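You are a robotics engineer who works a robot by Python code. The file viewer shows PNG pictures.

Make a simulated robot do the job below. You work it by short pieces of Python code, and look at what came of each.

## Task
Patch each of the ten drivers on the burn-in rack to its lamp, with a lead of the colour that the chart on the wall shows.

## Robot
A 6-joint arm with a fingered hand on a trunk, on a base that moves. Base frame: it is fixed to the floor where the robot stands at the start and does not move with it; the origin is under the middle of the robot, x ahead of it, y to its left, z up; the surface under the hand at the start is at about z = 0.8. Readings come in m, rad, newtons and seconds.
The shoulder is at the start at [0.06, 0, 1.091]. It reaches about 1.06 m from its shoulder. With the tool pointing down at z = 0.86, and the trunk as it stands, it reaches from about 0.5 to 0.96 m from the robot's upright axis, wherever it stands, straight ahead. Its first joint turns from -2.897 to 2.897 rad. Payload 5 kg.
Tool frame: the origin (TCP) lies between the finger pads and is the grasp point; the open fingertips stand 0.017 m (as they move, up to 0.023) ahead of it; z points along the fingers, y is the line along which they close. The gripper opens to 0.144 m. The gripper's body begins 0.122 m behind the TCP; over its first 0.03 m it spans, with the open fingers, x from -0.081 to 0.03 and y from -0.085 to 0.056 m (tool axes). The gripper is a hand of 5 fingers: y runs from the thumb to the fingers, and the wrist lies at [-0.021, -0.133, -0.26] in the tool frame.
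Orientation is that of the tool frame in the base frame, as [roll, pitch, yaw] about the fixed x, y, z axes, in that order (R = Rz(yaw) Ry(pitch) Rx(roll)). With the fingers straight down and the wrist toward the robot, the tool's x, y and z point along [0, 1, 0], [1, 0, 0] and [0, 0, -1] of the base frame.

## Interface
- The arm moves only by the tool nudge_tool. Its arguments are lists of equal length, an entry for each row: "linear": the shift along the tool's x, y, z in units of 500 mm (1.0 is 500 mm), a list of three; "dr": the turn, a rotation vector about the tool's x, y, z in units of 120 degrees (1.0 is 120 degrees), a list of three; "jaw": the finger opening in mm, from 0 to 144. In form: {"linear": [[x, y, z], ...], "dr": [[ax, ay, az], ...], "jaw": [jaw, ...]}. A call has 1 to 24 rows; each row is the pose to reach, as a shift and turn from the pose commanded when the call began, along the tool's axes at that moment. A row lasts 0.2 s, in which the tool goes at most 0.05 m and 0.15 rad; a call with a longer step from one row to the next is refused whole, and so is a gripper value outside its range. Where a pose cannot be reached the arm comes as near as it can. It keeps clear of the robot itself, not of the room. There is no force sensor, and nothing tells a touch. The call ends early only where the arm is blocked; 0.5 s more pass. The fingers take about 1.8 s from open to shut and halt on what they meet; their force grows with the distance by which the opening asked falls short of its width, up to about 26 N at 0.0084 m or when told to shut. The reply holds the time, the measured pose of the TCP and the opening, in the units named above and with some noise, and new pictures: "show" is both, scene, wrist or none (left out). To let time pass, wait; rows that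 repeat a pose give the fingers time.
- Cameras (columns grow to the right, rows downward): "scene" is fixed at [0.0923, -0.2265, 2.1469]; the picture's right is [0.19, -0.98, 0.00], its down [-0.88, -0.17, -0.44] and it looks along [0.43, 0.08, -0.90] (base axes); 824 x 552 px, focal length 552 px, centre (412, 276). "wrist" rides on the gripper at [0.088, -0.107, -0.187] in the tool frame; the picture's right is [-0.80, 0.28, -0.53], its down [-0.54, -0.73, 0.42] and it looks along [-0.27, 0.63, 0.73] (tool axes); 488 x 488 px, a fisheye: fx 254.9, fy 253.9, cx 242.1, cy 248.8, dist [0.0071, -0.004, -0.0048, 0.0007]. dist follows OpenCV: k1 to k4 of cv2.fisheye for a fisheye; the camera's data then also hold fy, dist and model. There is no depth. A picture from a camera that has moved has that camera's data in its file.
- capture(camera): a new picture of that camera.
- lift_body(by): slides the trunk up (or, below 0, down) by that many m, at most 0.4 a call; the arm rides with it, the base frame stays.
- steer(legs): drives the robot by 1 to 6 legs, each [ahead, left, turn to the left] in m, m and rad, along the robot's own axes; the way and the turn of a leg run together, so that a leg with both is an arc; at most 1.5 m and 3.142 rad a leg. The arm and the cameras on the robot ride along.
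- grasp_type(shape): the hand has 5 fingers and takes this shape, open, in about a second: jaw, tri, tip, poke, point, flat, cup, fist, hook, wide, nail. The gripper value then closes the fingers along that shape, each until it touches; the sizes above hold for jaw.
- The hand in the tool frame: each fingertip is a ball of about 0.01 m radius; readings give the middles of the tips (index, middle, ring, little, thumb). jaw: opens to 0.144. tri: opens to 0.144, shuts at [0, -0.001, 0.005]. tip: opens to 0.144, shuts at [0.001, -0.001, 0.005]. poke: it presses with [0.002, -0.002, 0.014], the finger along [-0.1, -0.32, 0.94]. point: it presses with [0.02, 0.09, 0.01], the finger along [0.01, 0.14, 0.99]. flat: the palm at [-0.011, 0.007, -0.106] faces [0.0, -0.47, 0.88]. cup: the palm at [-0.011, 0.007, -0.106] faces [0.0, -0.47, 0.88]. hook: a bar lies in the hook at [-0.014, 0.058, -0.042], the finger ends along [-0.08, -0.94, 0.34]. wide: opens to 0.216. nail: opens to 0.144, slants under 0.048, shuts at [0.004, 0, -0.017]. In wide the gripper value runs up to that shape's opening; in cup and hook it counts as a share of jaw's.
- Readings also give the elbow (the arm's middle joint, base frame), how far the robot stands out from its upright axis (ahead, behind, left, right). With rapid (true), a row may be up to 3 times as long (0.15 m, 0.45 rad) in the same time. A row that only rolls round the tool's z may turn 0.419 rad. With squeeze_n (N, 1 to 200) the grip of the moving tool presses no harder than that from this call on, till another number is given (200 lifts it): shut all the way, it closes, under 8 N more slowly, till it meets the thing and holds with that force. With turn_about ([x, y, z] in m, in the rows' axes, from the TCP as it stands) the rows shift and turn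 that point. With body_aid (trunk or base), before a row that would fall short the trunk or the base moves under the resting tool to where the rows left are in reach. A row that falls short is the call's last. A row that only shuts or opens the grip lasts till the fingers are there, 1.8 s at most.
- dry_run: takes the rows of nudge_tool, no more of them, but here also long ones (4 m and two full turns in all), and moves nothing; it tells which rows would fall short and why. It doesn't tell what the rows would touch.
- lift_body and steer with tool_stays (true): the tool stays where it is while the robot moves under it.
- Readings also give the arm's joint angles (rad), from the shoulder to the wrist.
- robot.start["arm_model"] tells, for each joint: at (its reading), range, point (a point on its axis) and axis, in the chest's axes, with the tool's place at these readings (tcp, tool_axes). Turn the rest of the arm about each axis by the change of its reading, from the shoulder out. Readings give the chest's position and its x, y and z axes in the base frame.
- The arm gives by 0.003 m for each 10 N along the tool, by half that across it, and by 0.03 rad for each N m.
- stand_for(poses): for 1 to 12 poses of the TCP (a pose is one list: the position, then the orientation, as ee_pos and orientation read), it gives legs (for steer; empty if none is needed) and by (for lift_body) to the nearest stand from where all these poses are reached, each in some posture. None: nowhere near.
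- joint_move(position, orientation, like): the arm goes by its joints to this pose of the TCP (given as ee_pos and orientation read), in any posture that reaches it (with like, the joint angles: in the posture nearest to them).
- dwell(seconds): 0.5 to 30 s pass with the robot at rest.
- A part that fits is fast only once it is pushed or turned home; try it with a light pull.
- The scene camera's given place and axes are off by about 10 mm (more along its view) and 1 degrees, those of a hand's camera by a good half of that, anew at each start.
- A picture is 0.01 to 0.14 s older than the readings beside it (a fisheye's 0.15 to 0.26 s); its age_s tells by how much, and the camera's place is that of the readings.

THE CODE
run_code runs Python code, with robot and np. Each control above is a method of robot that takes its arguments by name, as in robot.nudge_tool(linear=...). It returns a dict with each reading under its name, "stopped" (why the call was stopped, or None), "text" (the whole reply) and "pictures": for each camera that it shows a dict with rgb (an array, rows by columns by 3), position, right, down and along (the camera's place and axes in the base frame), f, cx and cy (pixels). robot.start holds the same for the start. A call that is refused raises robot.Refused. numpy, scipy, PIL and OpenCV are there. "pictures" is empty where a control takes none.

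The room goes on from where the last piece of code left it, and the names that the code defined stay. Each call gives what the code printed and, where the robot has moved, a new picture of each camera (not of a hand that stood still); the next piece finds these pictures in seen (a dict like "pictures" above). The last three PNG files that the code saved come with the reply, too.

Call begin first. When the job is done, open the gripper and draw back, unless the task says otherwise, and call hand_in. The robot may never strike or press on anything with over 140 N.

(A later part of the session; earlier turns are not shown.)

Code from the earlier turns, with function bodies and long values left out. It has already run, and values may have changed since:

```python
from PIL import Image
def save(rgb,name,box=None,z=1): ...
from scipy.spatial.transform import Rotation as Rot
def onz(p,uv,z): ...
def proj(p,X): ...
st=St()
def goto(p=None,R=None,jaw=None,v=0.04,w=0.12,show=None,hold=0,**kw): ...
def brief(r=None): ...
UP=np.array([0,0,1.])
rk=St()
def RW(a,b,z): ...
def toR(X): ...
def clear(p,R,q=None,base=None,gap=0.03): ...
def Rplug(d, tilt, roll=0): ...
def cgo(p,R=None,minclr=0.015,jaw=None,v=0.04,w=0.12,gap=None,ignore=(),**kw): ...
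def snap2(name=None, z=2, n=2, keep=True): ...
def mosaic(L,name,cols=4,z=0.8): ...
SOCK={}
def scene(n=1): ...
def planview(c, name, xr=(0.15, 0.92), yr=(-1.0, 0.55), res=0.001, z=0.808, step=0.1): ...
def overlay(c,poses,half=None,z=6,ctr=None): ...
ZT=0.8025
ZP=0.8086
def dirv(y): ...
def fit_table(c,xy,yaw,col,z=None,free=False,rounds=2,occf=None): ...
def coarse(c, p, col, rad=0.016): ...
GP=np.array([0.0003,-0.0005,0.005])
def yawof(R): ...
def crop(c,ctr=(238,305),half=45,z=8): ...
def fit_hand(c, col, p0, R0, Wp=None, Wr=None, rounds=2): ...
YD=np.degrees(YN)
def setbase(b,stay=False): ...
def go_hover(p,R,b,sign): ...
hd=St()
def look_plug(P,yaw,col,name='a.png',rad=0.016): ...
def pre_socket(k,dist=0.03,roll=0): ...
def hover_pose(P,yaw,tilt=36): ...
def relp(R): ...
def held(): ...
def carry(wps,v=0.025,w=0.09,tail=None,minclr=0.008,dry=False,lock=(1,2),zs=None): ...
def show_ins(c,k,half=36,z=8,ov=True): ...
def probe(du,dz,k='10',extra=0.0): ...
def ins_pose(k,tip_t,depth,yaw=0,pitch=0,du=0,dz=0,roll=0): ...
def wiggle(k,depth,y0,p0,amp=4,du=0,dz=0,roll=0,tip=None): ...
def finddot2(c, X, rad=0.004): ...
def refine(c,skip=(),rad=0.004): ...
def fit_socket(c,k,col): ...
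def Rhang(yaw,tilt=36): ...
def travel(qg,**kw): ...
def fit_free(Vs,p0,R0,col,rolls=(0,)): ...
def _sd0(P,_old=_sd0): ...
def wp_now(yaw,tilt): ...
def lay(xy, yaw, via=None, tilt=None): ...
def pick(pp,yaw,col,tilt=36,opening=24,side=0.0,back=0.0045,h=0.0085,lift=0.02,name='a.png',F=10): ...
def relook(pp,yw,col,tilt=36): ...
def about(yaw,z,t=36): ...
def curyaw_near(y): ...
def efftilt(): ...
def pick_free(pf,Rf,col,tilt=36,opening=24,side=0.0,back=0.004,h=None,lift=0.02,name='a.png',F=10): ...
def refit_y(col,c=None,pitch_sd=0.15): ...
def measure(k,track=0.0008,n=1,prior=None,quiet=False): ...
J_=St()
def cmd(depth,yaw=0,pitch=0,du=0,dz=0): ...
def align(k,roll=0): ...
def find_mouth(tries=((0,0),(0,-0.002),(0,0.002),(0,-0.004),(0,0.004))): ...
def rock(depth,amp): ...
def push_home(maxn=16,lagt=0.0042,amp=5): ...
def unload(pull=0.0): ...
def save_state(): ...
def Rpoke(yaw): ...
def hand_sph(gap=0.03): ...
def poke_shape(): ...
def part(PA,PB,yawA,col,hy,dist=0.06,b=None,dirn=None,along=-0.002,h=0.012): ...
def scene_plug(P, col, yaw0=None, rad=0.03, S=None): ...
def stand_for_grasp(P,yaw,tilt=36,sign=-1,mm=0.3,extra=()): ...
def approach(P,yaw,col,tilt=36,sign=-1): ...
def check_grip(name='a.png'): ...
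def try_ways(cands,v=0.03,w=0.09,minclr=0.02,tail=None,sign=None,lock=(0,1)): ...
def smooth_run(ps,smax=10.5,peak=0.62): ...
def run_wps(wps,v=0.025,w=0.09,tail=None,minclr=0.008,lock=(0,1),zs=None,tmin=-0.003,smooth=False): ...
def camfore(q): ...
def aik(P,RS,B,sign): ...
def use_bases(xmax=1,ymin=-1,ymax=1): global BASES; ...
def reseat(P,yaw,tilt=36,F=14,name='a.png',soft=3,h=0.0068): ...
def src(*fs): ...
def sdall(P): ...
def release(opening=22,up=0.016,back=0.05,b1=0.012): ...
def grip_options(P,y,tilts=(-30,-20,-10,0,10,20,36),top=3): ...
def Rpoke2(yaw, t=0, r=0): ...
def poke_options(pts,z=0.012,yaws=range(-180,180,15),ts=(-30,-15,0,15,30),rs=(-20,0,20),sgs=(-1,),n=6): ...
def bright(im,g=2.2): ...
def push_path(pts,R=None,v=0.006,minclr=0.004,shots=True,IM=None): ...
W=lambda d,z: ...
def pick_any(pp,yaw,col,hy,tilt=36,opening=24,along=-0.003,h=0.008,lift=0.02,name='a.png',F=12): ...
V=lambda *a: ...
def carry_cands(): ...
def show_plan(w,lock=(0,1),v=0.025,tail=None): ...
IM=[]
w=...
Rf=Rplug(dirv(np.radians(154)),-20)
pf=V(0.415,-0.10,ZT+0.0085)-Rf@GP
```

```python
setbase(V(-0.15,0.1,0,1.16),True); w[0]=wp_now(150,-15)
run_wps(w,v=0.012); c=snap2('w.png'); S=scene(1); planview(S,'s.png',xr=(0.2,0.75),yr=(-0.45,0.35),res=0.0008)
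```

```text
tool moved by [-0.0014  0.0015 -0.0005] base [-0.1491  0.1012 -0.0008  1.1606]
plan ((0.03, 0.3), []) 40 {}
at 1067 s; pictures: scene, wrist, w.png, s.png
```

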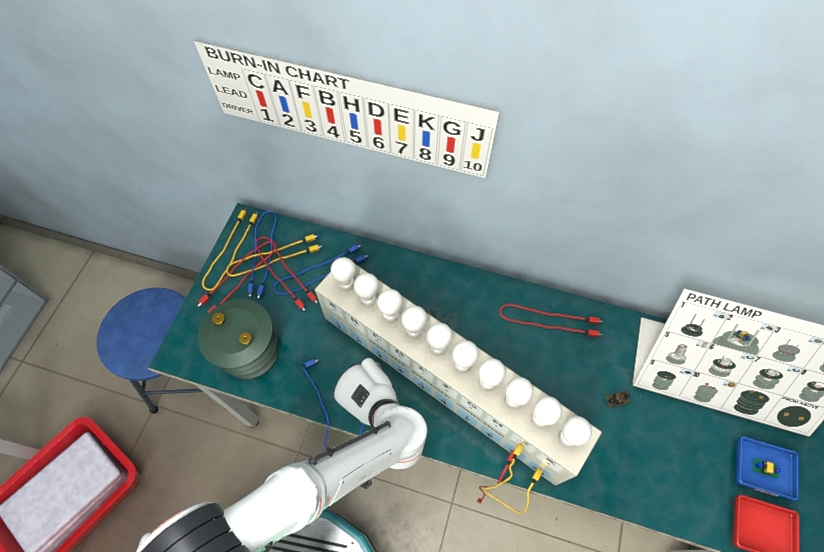

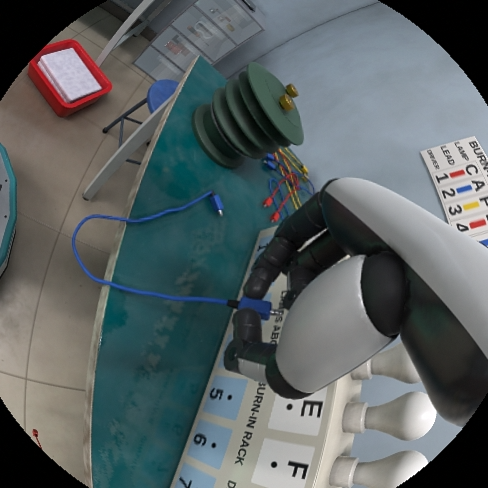

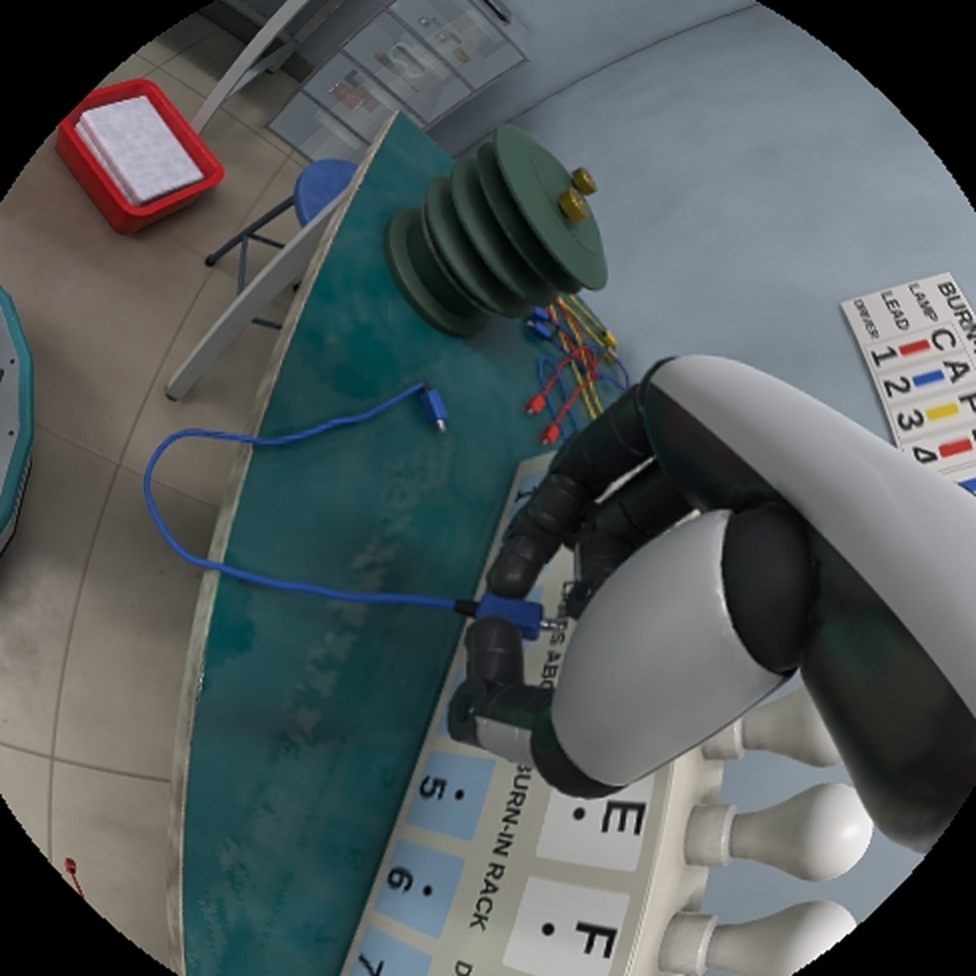

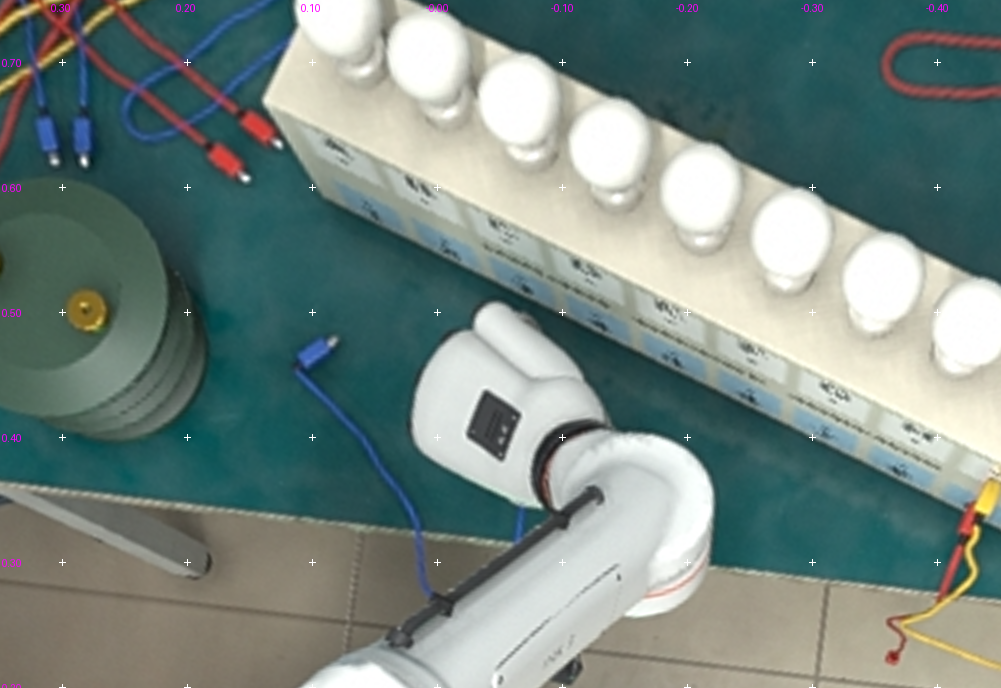

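```python
Rf=Rplug(dirv(np.radians(154)),-20); pf=V(0.392,-0.150,ZT+0.009)-Rf@GP; print(clear(pf,Rf,gap=0.024)); dv=dirv(np.radians(-26)); IM=[]
cgo(pf+UP*0.03-dv*0.018,Rf,v=0.008,minclr=0.01,ignore=('table',)); goto(jaw=0,hold=2,squeeze_n=3); IM.append(crop(snap2(n=1),(220,300),half=70,z=4))
goto(pf+UP*0.012-dv*0.008,v=0.003,hold=1); IM.append(crop(snap2(n=1),(220,300),half=70,z=4)); print(st.err)
goto(pf+UP*0.002,v=0.002,hold=1); IM.append(crop(snap2(n=1),(220,300),half=70,z=4)); print(st.err)
mosaic(IM,'a.png',cols=3,z=0.9)
```

```text
{'table': 0.003, 'rack': 0.02, 'lamps': 0.048, 'plamp': 0.258, 'wall': 0.381, 'sheet': 0.5, 'plugs': 0.143}
[ 0.0014  0.0002 -0.0007]
[0.0007 0.0011 0.0004]
at 1076 s; pictures: scene, wrist, a.png
```

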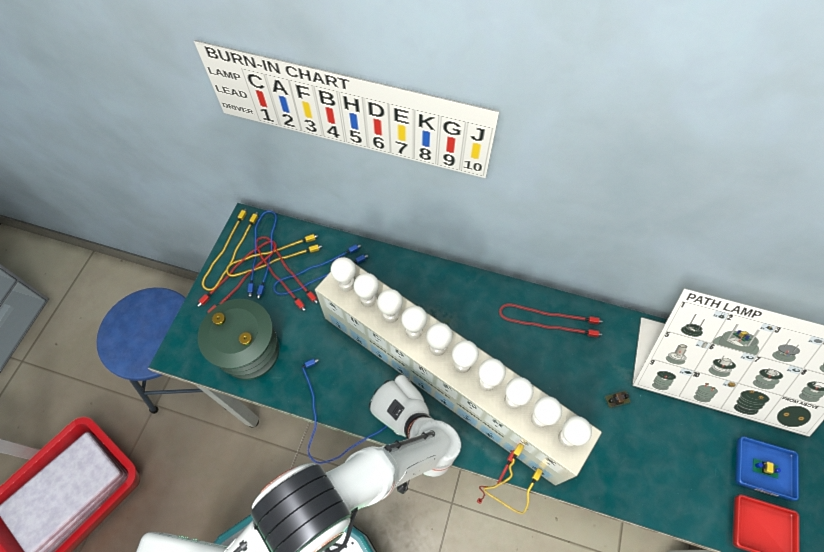

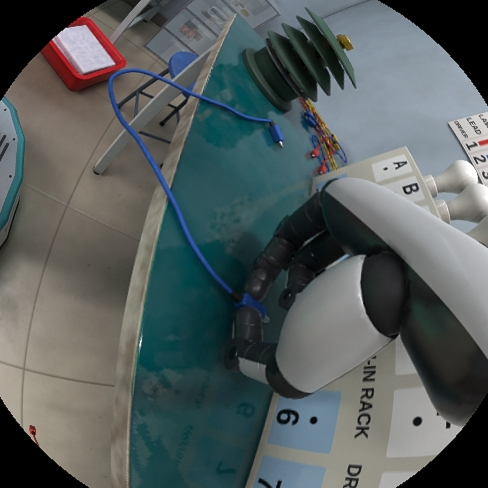

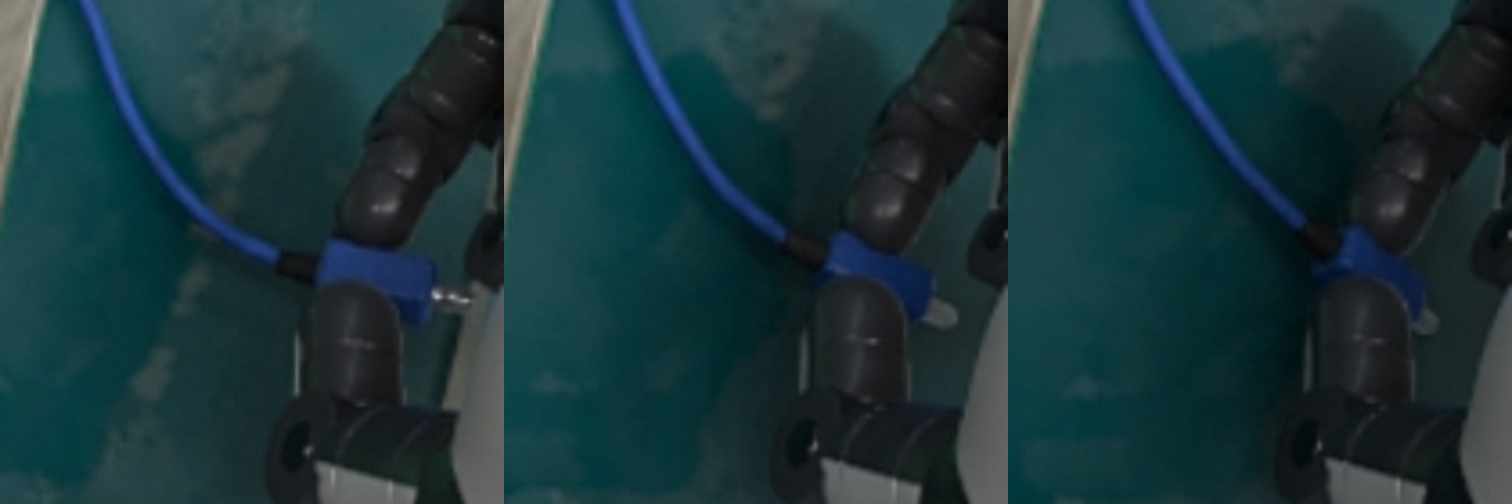

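```python
goto(pf,v=0.002,hold=1); goto(jaw=24,hold=2); goto(pf+UP*0.03-dv*0.01,v=0.006); goto(pf+UP*0.08-dv*0.06,v=0.02)
c=snap2(); P0=V(0.396,-0.152,ZP); pp,RR,e=fit_table(c,coarse(c,P0,'b',0.03),np.radians(-40),'b'); print(pp,np.degrees(yawof(RR)),e)
Image.fromarray(overlay(c,[(pp,RR)],half=50,z=6)).save('a.png')
```

```text
[ 0.3911 -0.1538  0.8086] -36.68520362008192 1.4067412241024975
at 1083 s; pictures: scene, wrist, a.png
```

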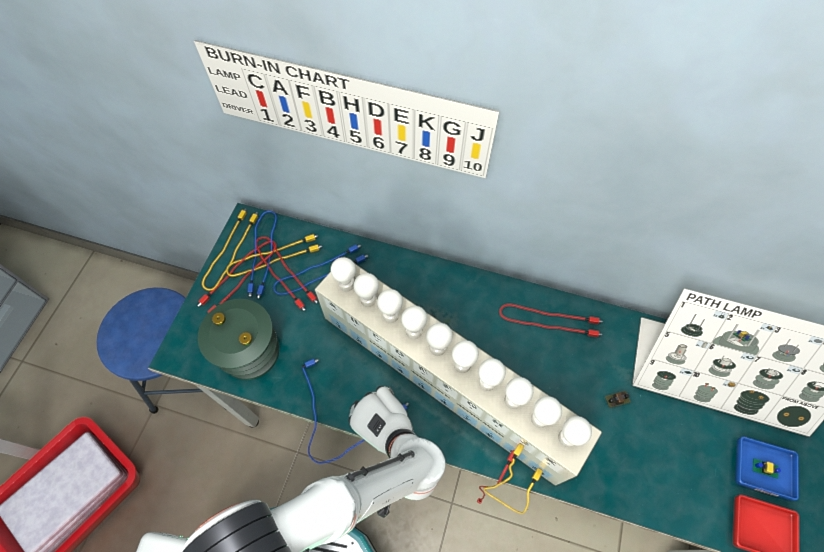

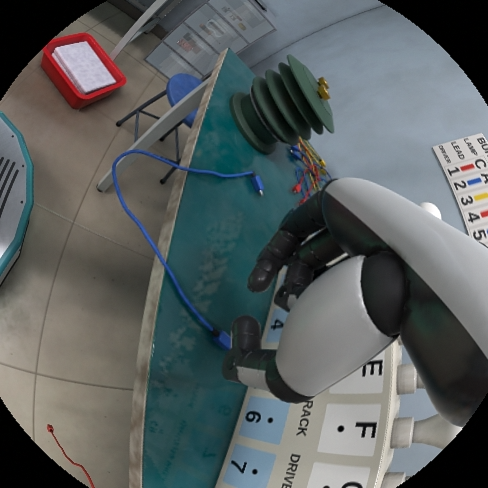

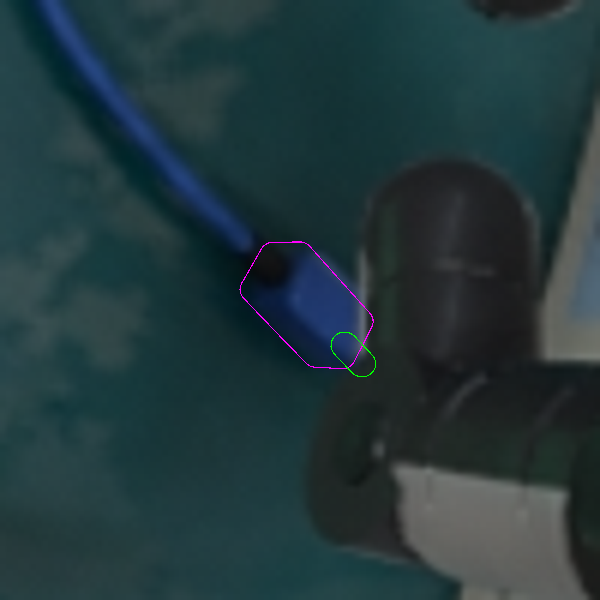

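```python
yw=yawof(RR); use_bases(xmax=-0.15)
R8=Rplug(rk.n,36); e8=[(SOCK['8']-rk.n*0.02-R8@V(0.02,-0.003,0.0),R8)]
b=stand_for_grasp(pp,yw,36,-1,mm=0.35,extra=e8)
go_hover(*hover_pose(pp,yw,36),b,-1); pp,yw,e=look_plug(pp,yw,'b'); brief()
```

```text
stand [-0.1493  0.1    -0.0008  1.1608] 0.38 {'table': -0.0}
plug [ 0.3943 -0.1516  0.8086] yaw -31.9 fit 0.47 moved [0.0032 0.0022]
t 1092.3 pos [ 0.3672 -0.1349  0.8268] ori [-3.14, -0.636, -0.642] gap 0.0239 q [0.066, 0.688, 0.0, 2.19, 1.972, -1.023, 0.819] chest [-0.1498, 0.0999, 1.1611]
at 1092 s; pictures: scene, wrist, a.png
```

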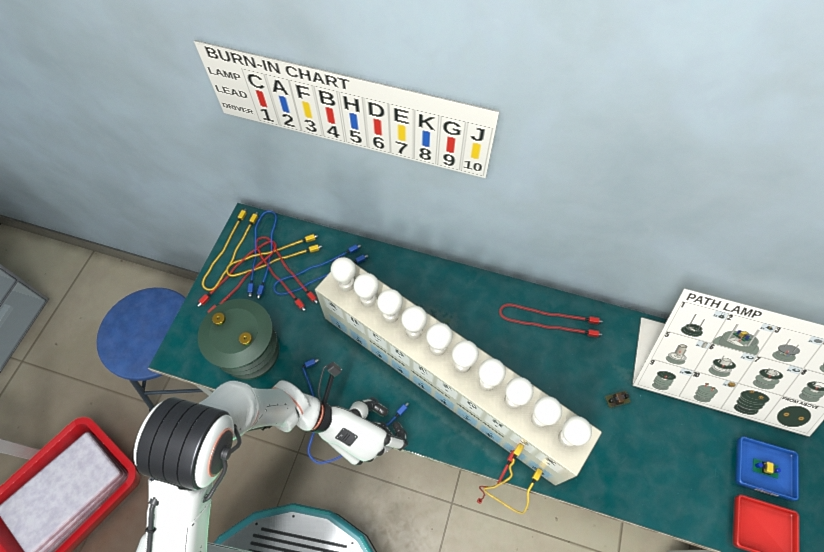

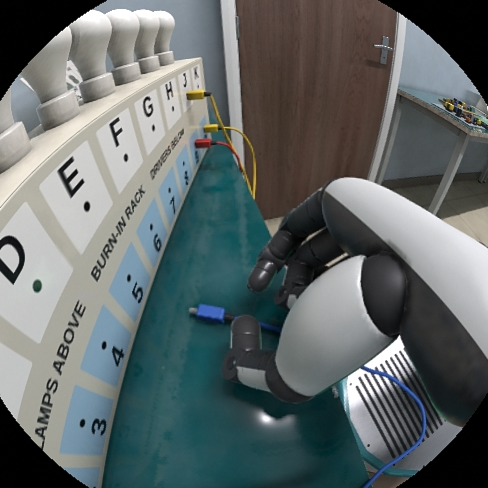

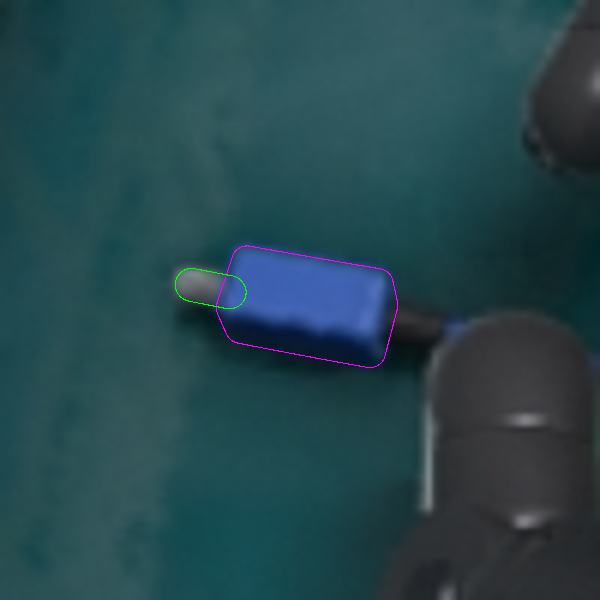

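```python
pick(pp,yw,'b',h=0.0075,F=12)
```

```text
pressed on: height error 0.0025 -> 0.0021
in hand [ 0.0067 -0.0027 -0.012 ] [-0.7 -0.5 -1.4] fit 0.99 balls in plug axes [-0.0027 -0.0162  0.0021] [-0.0067  0.014   0.0045]
zerr 0.0025 gap 0.0104 0.0075 lifted [ 0.0066 -0.0029 -0.0112] [-1.  -0.5 -1.1] fit 1.00 tip [ 0.0223 -0.0026  0.    ]
at 1101 s; pictures: scene, wrist, a.png
```

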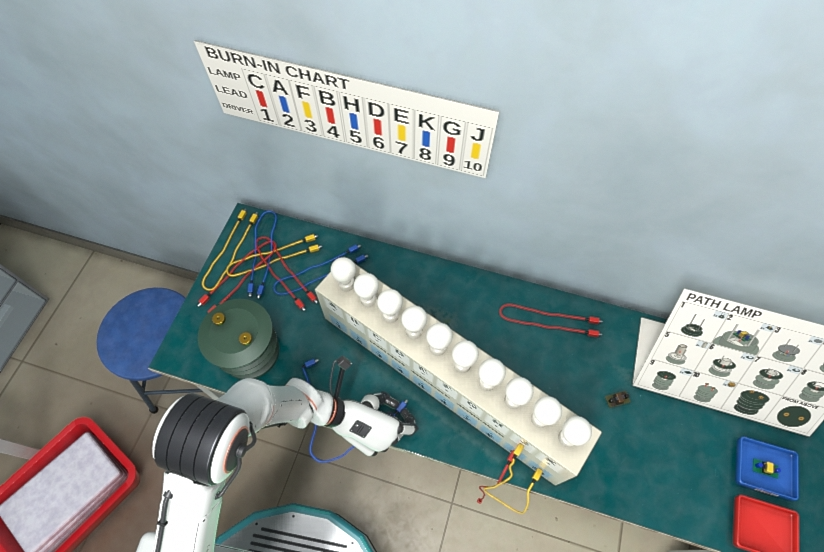

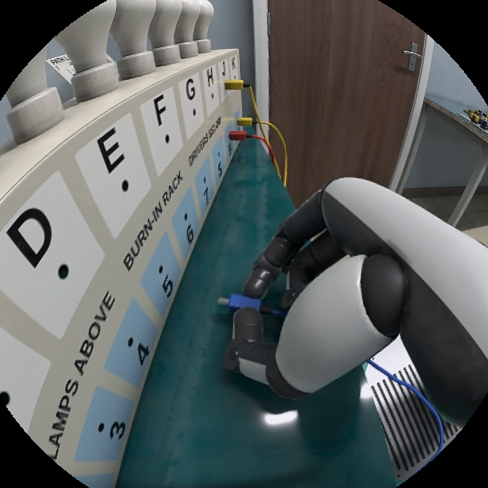

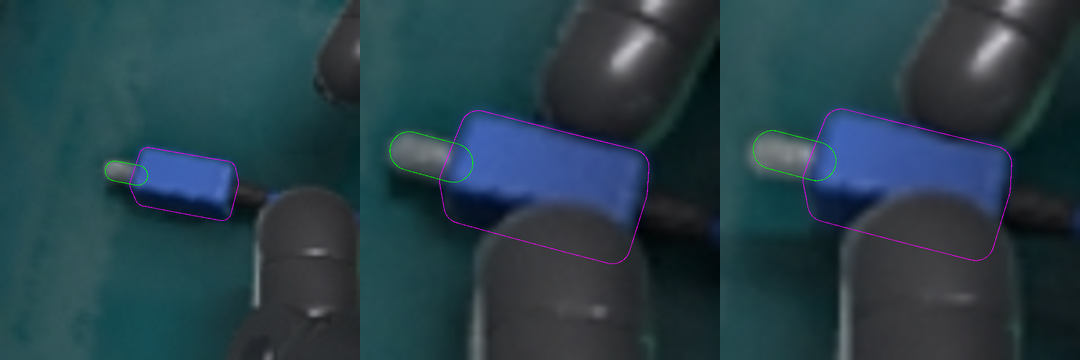

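```python
def to_socket(k,dist=0.016,side=0.03,yaw0=None):
    p,R=pre_socket(k,dist); p1,_=pre_socket(k,0.03); p1=p1-rk.u*side
    y0=curyaw_near(YD if yaw0 is None else yaw0); w=[wp_now(y0,hd.tilt)]
    if st.p[2]<p[2]-0.01: q_=st.p.copy(); q_[2]=p[2]; w.append((q_,(y0+YD)/2 if abs(y0-YD)<30 else y0,hd.tilt))
    w+=[(p1,YD,hd.tilt),(p,YD,hd.tilt)]
    run_wps(w,v=0.015,tail=[pre_socket(k,-0.012)[0]],minclr=0.006)
print(YD); to_socket('8')
align('8'); ok=find_mouth(); print(ok); mosaic(J_.ims,'a.png',cols=3,z=1)
```

```text
-26.036856681424396
plan ((0.11, 0.3), []) 17 {'table': 0.028, 'rack': 0.035, 'plugs': 0.016}
8 pin(u,n,z) [  0.7 -15.9  -1.2] yaw,pitch [1.8 1.1] slip -0.0 fit 0.80 dots 7 lag 0.4
8 pin(u,n,z) [  0.5 -11.5  -1. ] yaw,pitch [1.3 1.4] slip 0.1 fit 0.78 dots 7 lag -1.4
8 pin(u,n,z) [ 0.2 -6.7 -0. ] yaw,pitch [1.9 1.2] slip 0.0 fit 0.78 dots 6 lag 0.1
(0, 0) 8 pin(u,n,z) [-0.1 -0.5  0.6] yaw,pitch [1.8 1.4] slip -0.3 fit 0.82 dots 5 lag 1.2
True
at 1112 s; pictures: scene, wrist, a.png
```

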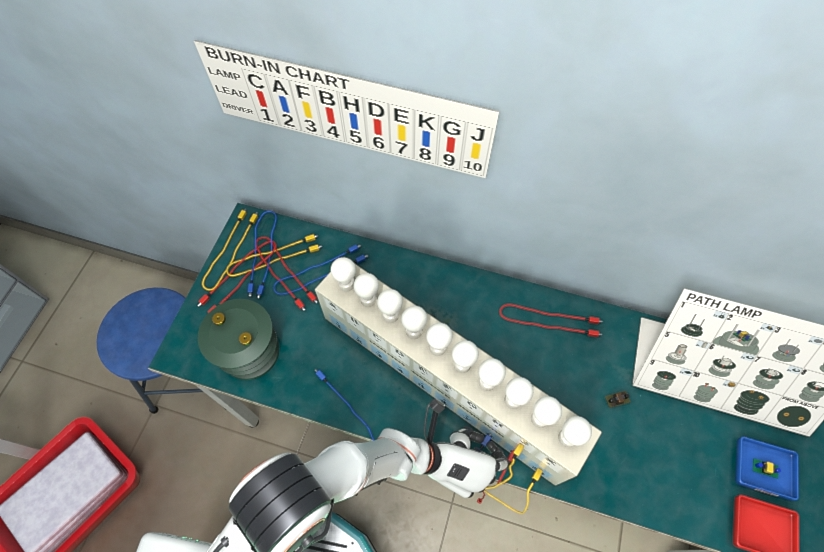

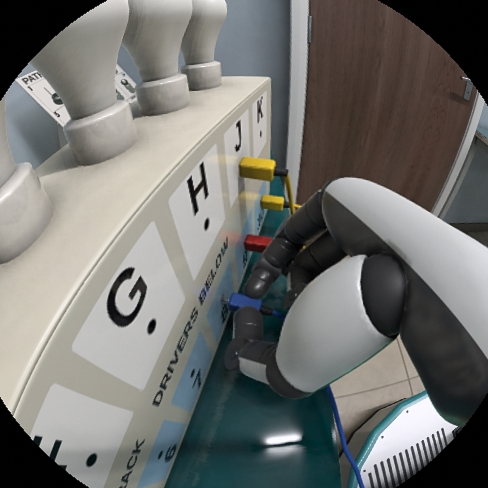

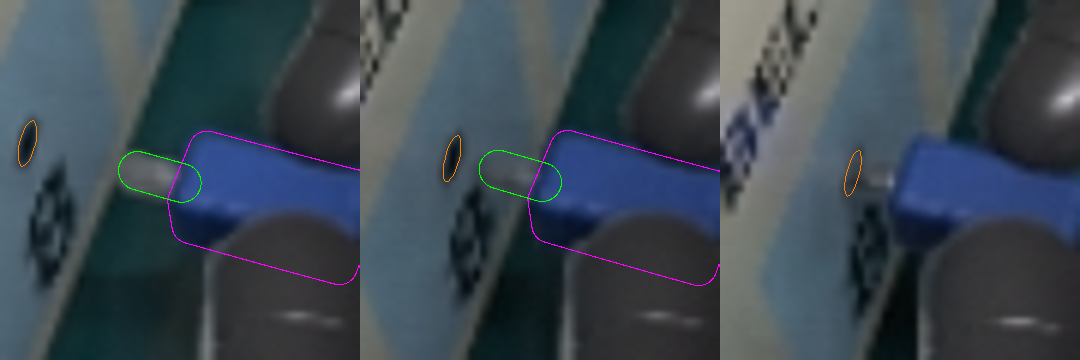

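```python
def finish(pull=0.003):
    ok=push_home(); n=J_.c['off'][1]
    if not ok and n<0.0048: mosaic(J_.ims,'a.png',cols=4,z=1); print('NOT HOME'); return False
    unload(pull=pull)
    if J_.pulled['off'][1]<n-0.0009: mosaic(J_.ims,'a.png',cols=4,z=1); print('came back on the pull'); return False
    release(); c=J_.after; x,y=proj(c,SOCK[J_.k]-rk.n*0.013).astype(int); mosaic(J_.ims[-2:]+[crop(c,(x,y),half=30,z=6)],'a.png',cols=3,z=1.2); save_state(); return True
finish()
```

```text
d 4.0 8 pin(u,n,z) [-0.7  1.4 -0.1] yaw,pitch [-2.7  1.2] slip -1.0 fit 0.71 dots 5 lag 1.0
  d 5.6 8 pin(u,n,z) [-0.1  1.8  0.3] yaw,pitch [0.  1.4] slip -1.2 fit 0.75 dots 5 lag 2.0
  d 7.2 8 pin(u,n,z) [ 0.1  2.7 -0.3] yaw,pitch [0.4 1.3] slip -1.6 fit 0.77 dots 5 lag 3.3
  d 8.8 8 pin(u,n,z) [ 0.   4.4 -0.2] yaw,pitch [0.  1.4] slip -1.9 fit 0.81 dots 5 lag 2.4
  d 10.4 8 pin(u,n,z) [0.  5.4 0.3] yaw,pitch [-0.2  1.2] slip -2.2 fit 1.02 dots 5 lag 1.3
  d 12.0 8 pin(u,n,z) [0.3 6.1 0.1] yaw,pitch [0.8 1. ] slip -2.3 fit 1.15 dots 5 lag 3.3
  d 13.3 8 pin(u,n,z) [-0.4  6.2  0.6] yaw,pitch [-0.3  1.1] slip -2.7 fit 1.27 dots 5 lag 4.2
  d 13.8 8 pin(u,n,z) [-0.   6.5  0.2] yaw,pitch [0.9 1.1] slip -2.7 fit 1.23 dots 5 lag 4.5
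pull 8 pin(u,n,z) [0.1 6.2 0.5] yaw,pitch [1.5 1. ] slip -1.3 fit 1.25 dots 5 lag -2.8
{'rack': 0.023, 'plugs': 0.012}
8 gap to face 1.0 mm roll,pitch,yaw [ 0.6 -1.2 -1. ] fit 0.83 dots ['F', '6', 'G', '7', 'H', 'K']
at 1154 s; pictures: scene, wrist, a.png
```

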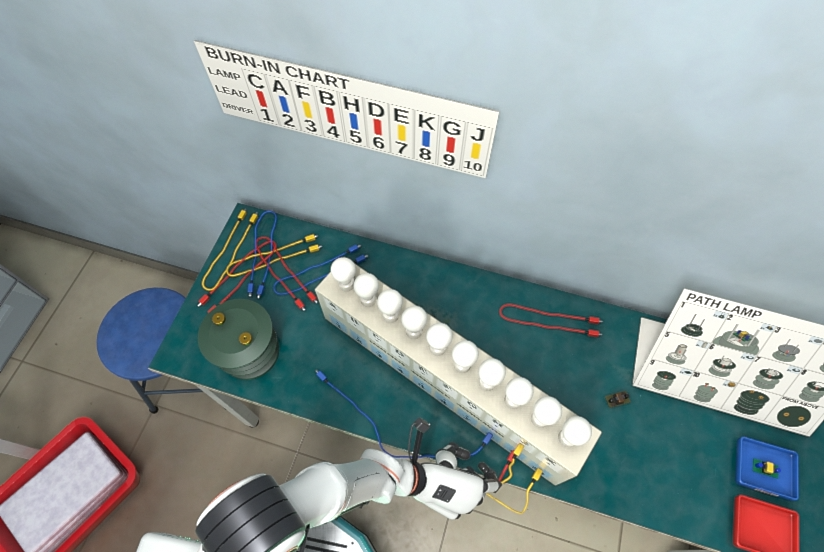

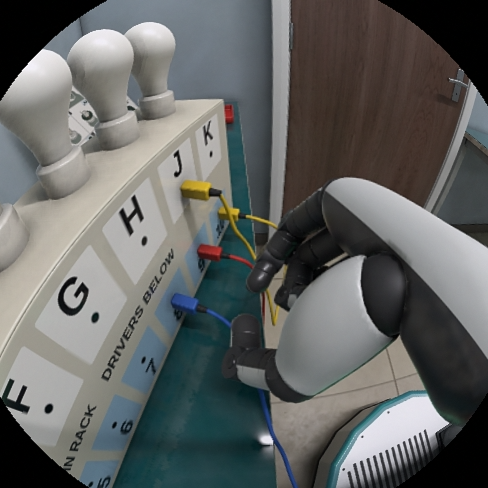

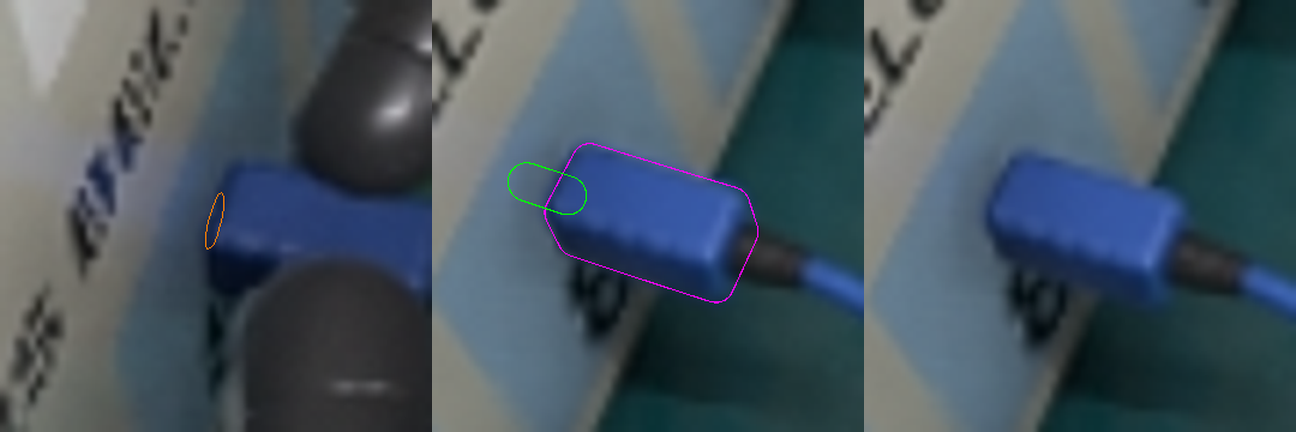

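```python
goto(st.p-rk.n*0.02+UP*0.06,v=0.015)
for roll in (0,-10,10,-20,20):
    p,R=pre_socket('K',-0.009,roll); print(roll,{k:v for k,v in clear(p,R,gap=0.01).items() if v<0.05})
S=scene(2); P0=onz(S,(320.5,374.5),ZP); pp,yw=scene_plug(P0,'b',S=S)
```

```text
0 {'rack': 0.01, 'lamps': 0.036, 'plugs': 0.012}
-10 {'rack': 0.01, 'lamps': 0.036, 'plugs': 0.008}
10 {'rack': 0.01, 'lamps': 0.036, 'plugs': 0.017}
-20 {'rack': 0.01, 'lamps': 0.036, 'plugs': -0.003}
20 {'rack': 0.01, 'lamps': 0.036, 'plugs': 0.023}
scene: [0.4402 0.0619 0.8086] yaw 56 fit 0.28
at 1156 s; pictures: scene, wrist
```

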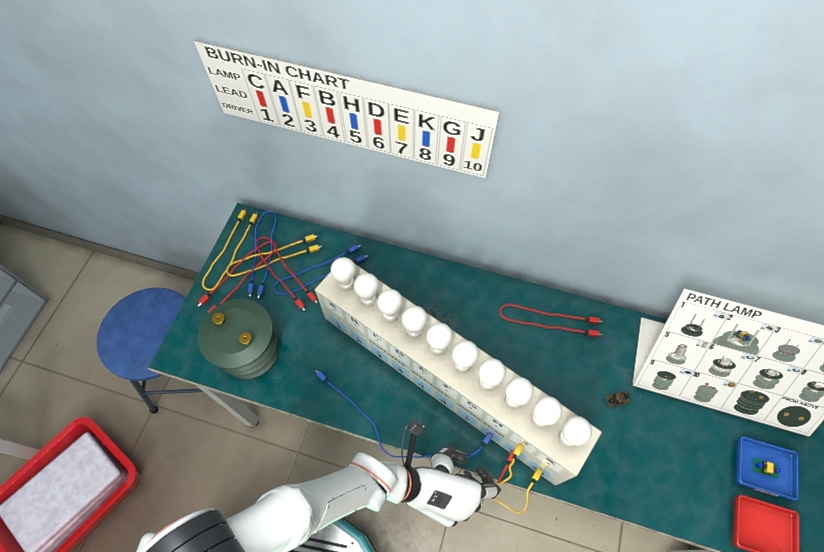

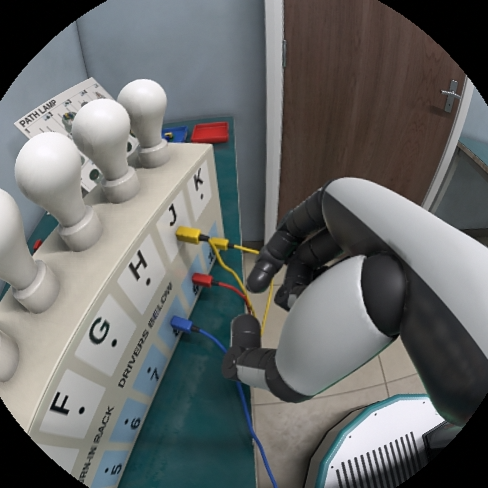

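```python
pp,yw,e=approach(pp,yw,'b')
if e<1.2: pick(pp,yw,'b',h=0.008,F=12)
```

```text
stand [-0.2   0.15  0.    1.16] 0.34 {'table': -0.0}
plug [0.4386 0.0606 0.8086] yaw 55.7 fit 0.50 moved [-0.0016 -0.0013]
in hand [ 0.0049 -0.0034 -0.0127] [-0.4  0.3  2.5] fit 0.92 balls in plug axes [-0.003  -0.0166  0.0026] [-0.0035  0.0138  0.0042]
zerr 0.0013 gap 0.0084 0.0059 lifted [ 0.0045 -0.0037 -0.0121] [-3.6  0.3  4.7] fit 1.00 tip [ 0.02   -0.0053 -0.0006]
at 1175 s; pictures: scene, wrist, a.png
```

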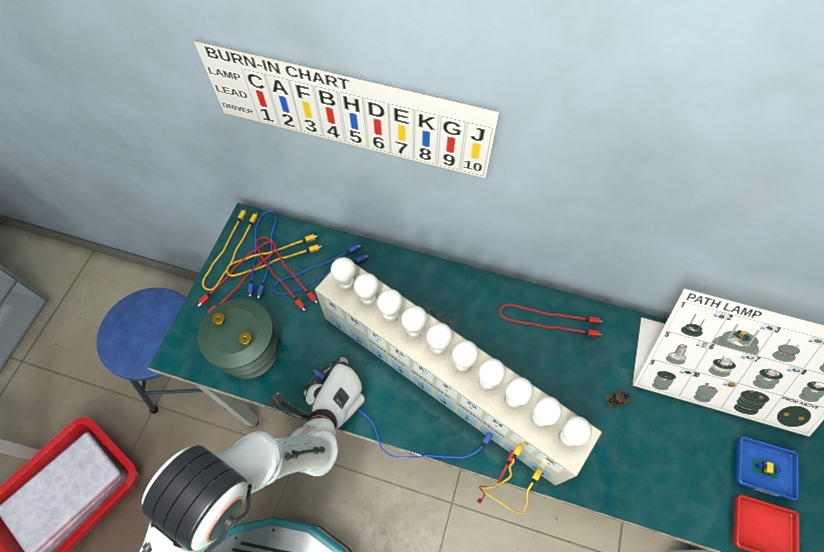

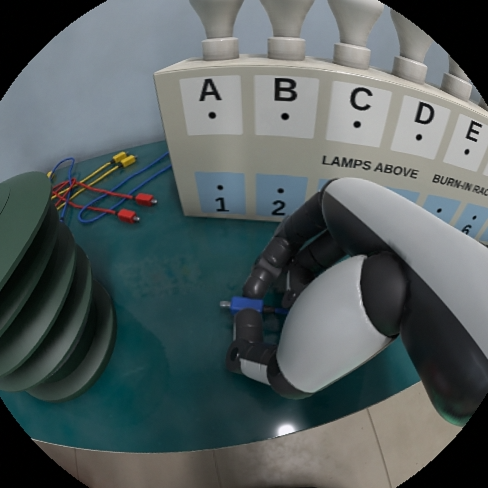

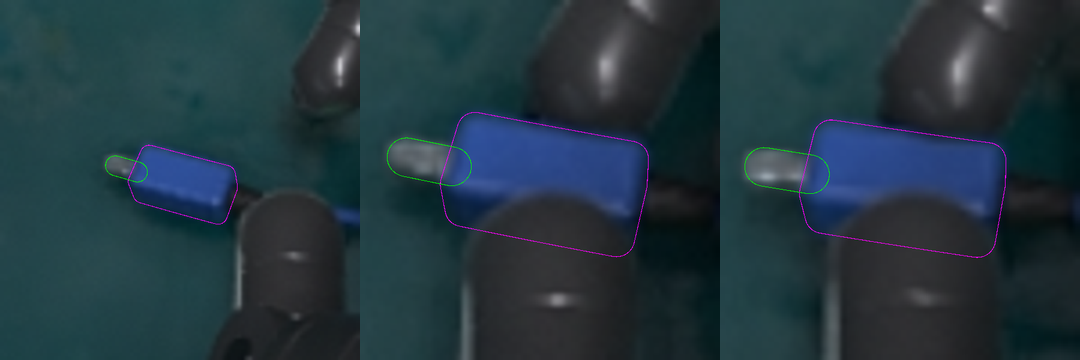

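```python
def to_upper(k,yaw0,via_b=0.12,dist=0.018,roll=0,v=0.025,zup=0.015,lock=(0,1)):
    p,R=pre_socket(k,dist,roll); p1=pre_socket(k,via_b,roll)[0]+UP*zup; y0=curyaw_near(yaw0); a0,b0,z0=toR(st.p); a1=toR(p1)[0]
    m=RW(a0+np.clip(a1-a0,-0.08,0.08),min(-via_b-0.01,b0*0.5-via_b*0.5),p1[2]-0.02)
    w=[wp_now(y0,hd.tilt),(m,YD+(y0-YD)*0.3,hd.tilt),(p1,YD,hd.tilt,roll),(pre_socket(k,0.04,roll)[0],YD,hd.tilt,roll),(p,YD,hd.tilt,roll)]
    run_wps(w,v=v,tail=[pre_socket(k,-0.012,roll)[0]],minclr=0.006,lock=lock)
to_upper('K',56,roll=8)
c=check_grip('a.png'); save(c['rgb'],'w.png',None,2)
```

```text
plan ((1.44, 0.3), [(1, [-0.35, 0.0, 0.0, 1.16])]) 36 {'table': 0.026, 'rack': 0.035, 'plugs': 0.025}
  tool moved by [ 0.0013 -0.0004 -0.0012] base [-0.3468  0.002  -0.0021  1.1611]
grip: shift [ 0.3 -0.8 -0.6] turn [ 2.5 -4.1 -0.2] fit 0.94 gap 0.0071
at 1191 s; pictures: scene, wrist, a.png, w.png
```

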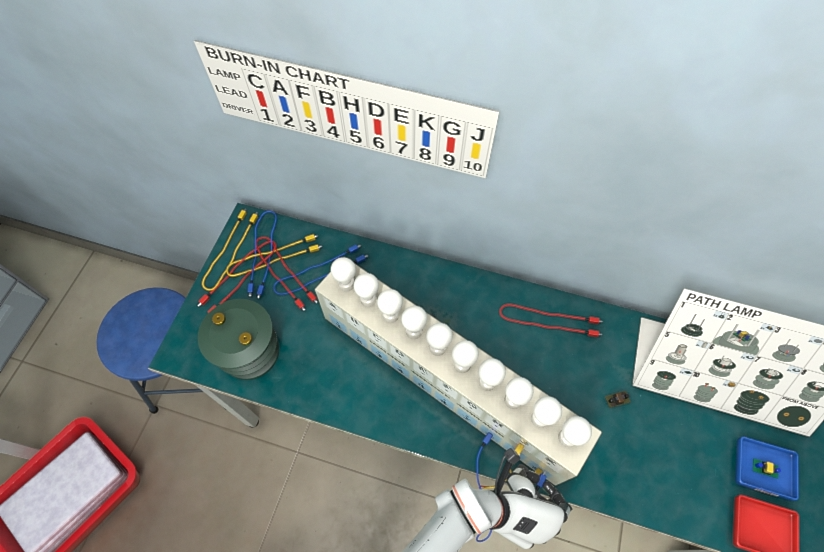

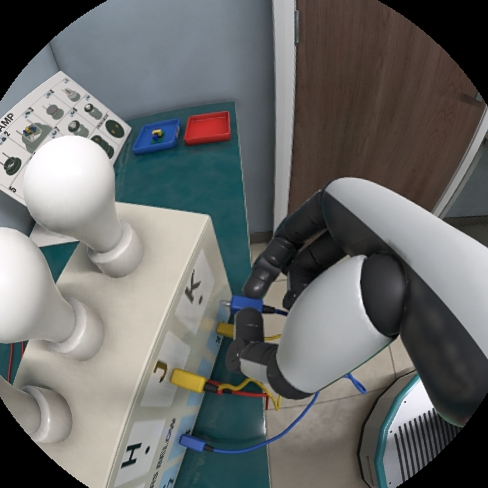

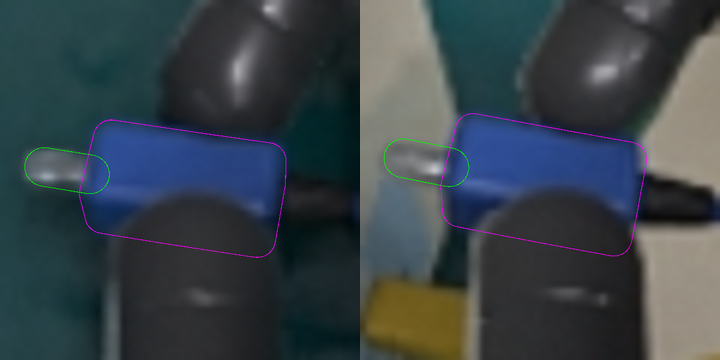

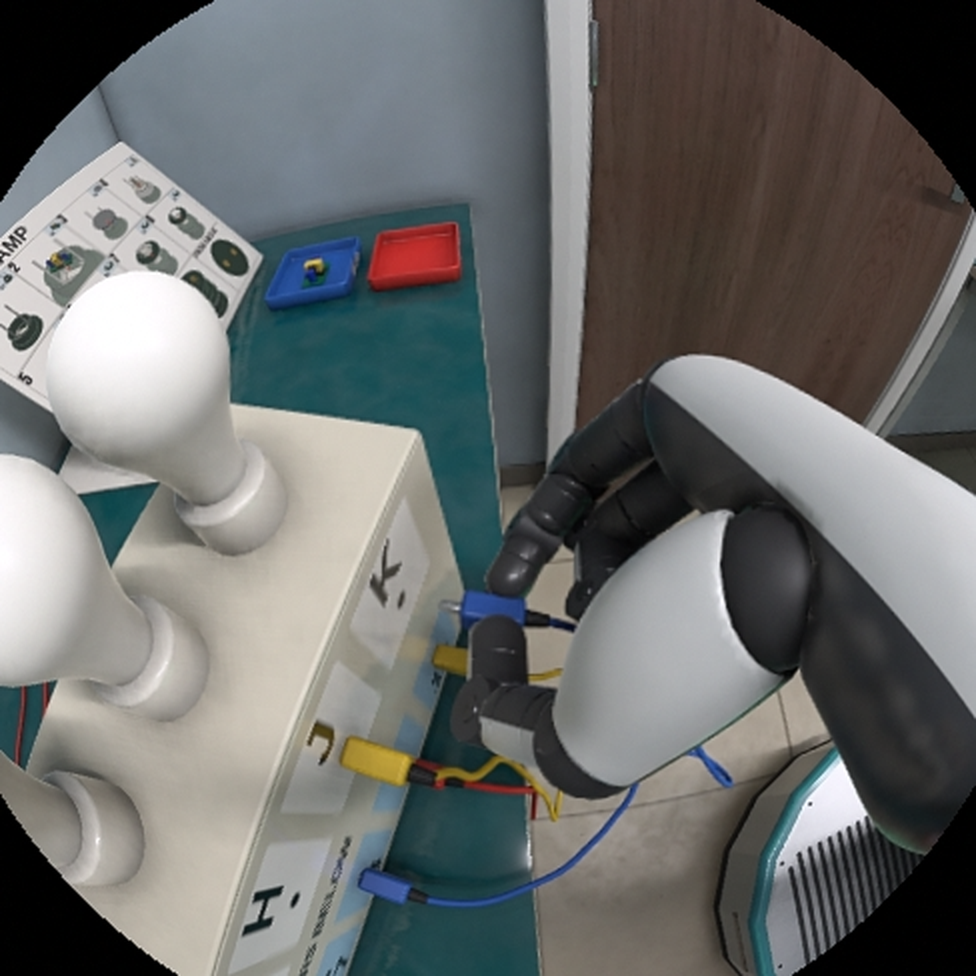

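```python
def update_grip(c=None):
    c=c or snap2(n=2); p,R,e=fit_hand(c,hd.col,hd.p,hd.R,np.array([hd.R[:,0]/0.002,hd.R[:,1]/0.0004,hd.R[:,2]/0.0004]),np.array([1/0.06,1/0.08,1/0.08]))
    print('grip: shift',(1000*hd.R.T@(p-hd.p)).round(1),'turn',np.degrees(Rot.from_matrix(hd.R.T@R).as_rotvec()).round(1),'fit %.2f'%e,end=' ')
    hd.p,hd.R=p,R; hd.tilt=efftilt(); print('lean %.1f'%hd.tilt); return c
update_grip(); print(clear(*pre_socket('K',-0.009,8),gap=0.01))
align('K',8); ok=find_mouth(); print(ok); mosaic(J_.ims,'a.png',cols=3,z=1)
```

```text
grip: shift [ 0.1 -0.6 -0.1] turn [ 1.5 -3.8 -0.4] fit 0.95 lean 32.7
{'table': 0.124, 'rack': 0.008, 'lamps': 0.034, 'plamp': 0.514, 'wall': 0.471, 'sheet': 0.339, 'plugs': 0.019}
K pin(u,n,z) [  2.6 -19.3   0.9] yaw,pitch [-4.   3.8] slip 0.0 fit 0.95 dots 2 lag 0.9
K pin(u,n,z) [  1.9 -12.7  -0.2] yaw,pitch [-0.6  1.3] slip 0.0 fit 0.91 dots 2 lag 0.2
few dots 1
K pin(u,n,z) [-0.6 -6.4  0.3] yaw,pitch [-0.5  0.8] slip -0.1 fit 0.86 dots 0 lag 0.5
(0, 0) few dots 1
K pin(u,n,z) [-1.4  1.1  0.8] yaw,pitch [-4.8  1.4] slip -0.1 fit 0.81 dots 0 lag 0.1
True
at 1201 s; pictures: scene, wrist, a.png
```

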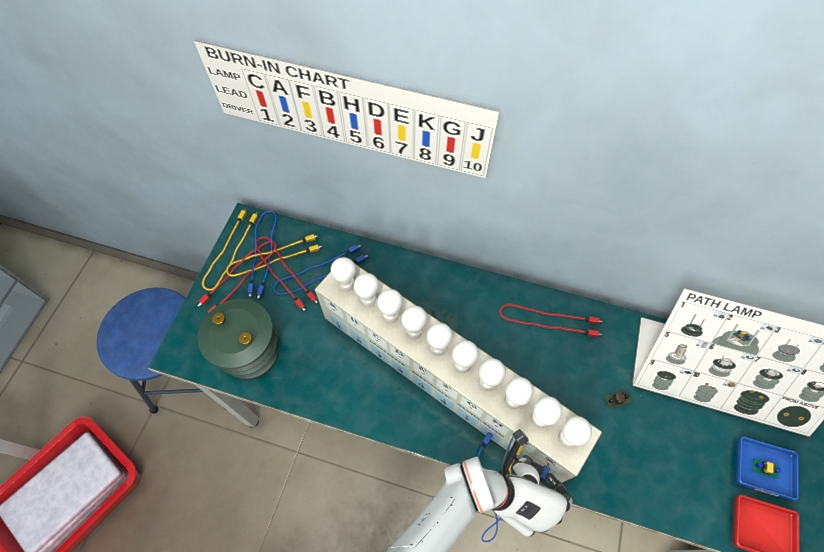

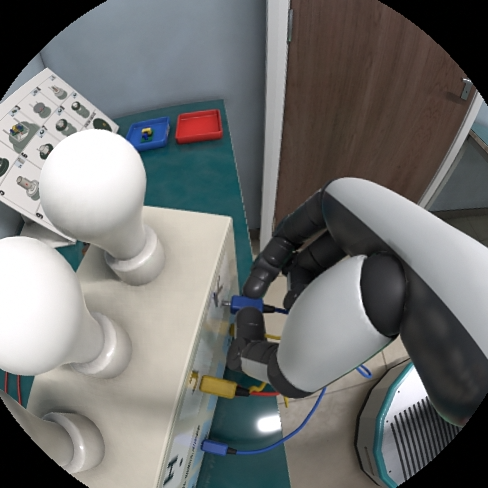

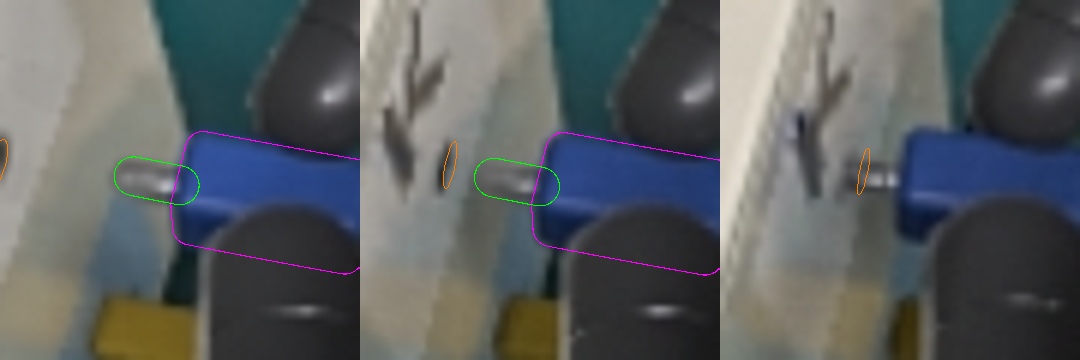

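```python
ok=push_home(); print(ok); c=J_.c; mosaic([J_.ims[-1],crop(c,(225,330),half=60,z=3)],'a.png',cols=2,z=1.5)
```

```text
d 4.0 few dots 1
K pin(u,n,z) [-0.8  2.7  0.6] yaw,pitch [-3.3  1.1] slip -0.4 fit 0.75 dots 0 lag 1.9
  d 5.6 few dots 1
K pin(u,n,z) [-1.2  2.9  1.9] yaw,pitch [-4.7  1.5] slip -0.5 fit 0.67 dots 0 lag 3.2
  d 7.2 few dots 1
K pin(u,n,z) [-1.6  5.3  1. ] yaw,pitch [-2.8  1.3] slip -0.3 fit 0.64 dots 0 lag 2.7
  d 8.8 few dots 1
K pin(u,n,z) [-0.8  7.2  0.6] yaw,pitch [-3.2  0.9] slip -0.3 fit 0.88 dots 0 lag 2.5
  d 10.4 few dots 1
K pin(u,n,z) [-1.3  7.6  0.5] yaw,pitch [-3.1  1.3] slip -0.5 fit 1.04 dots 0 lag 3.6
  d 12.0 few dots 0
K pin(u,n,z) [-1.3  5.5  1.4] yaw,pitch [-2.3  1.2] slip -1.4 fit 1.24 dots 0 lag 6.3
True
at 1222 s; pictures: scene, wrist, a.png
```

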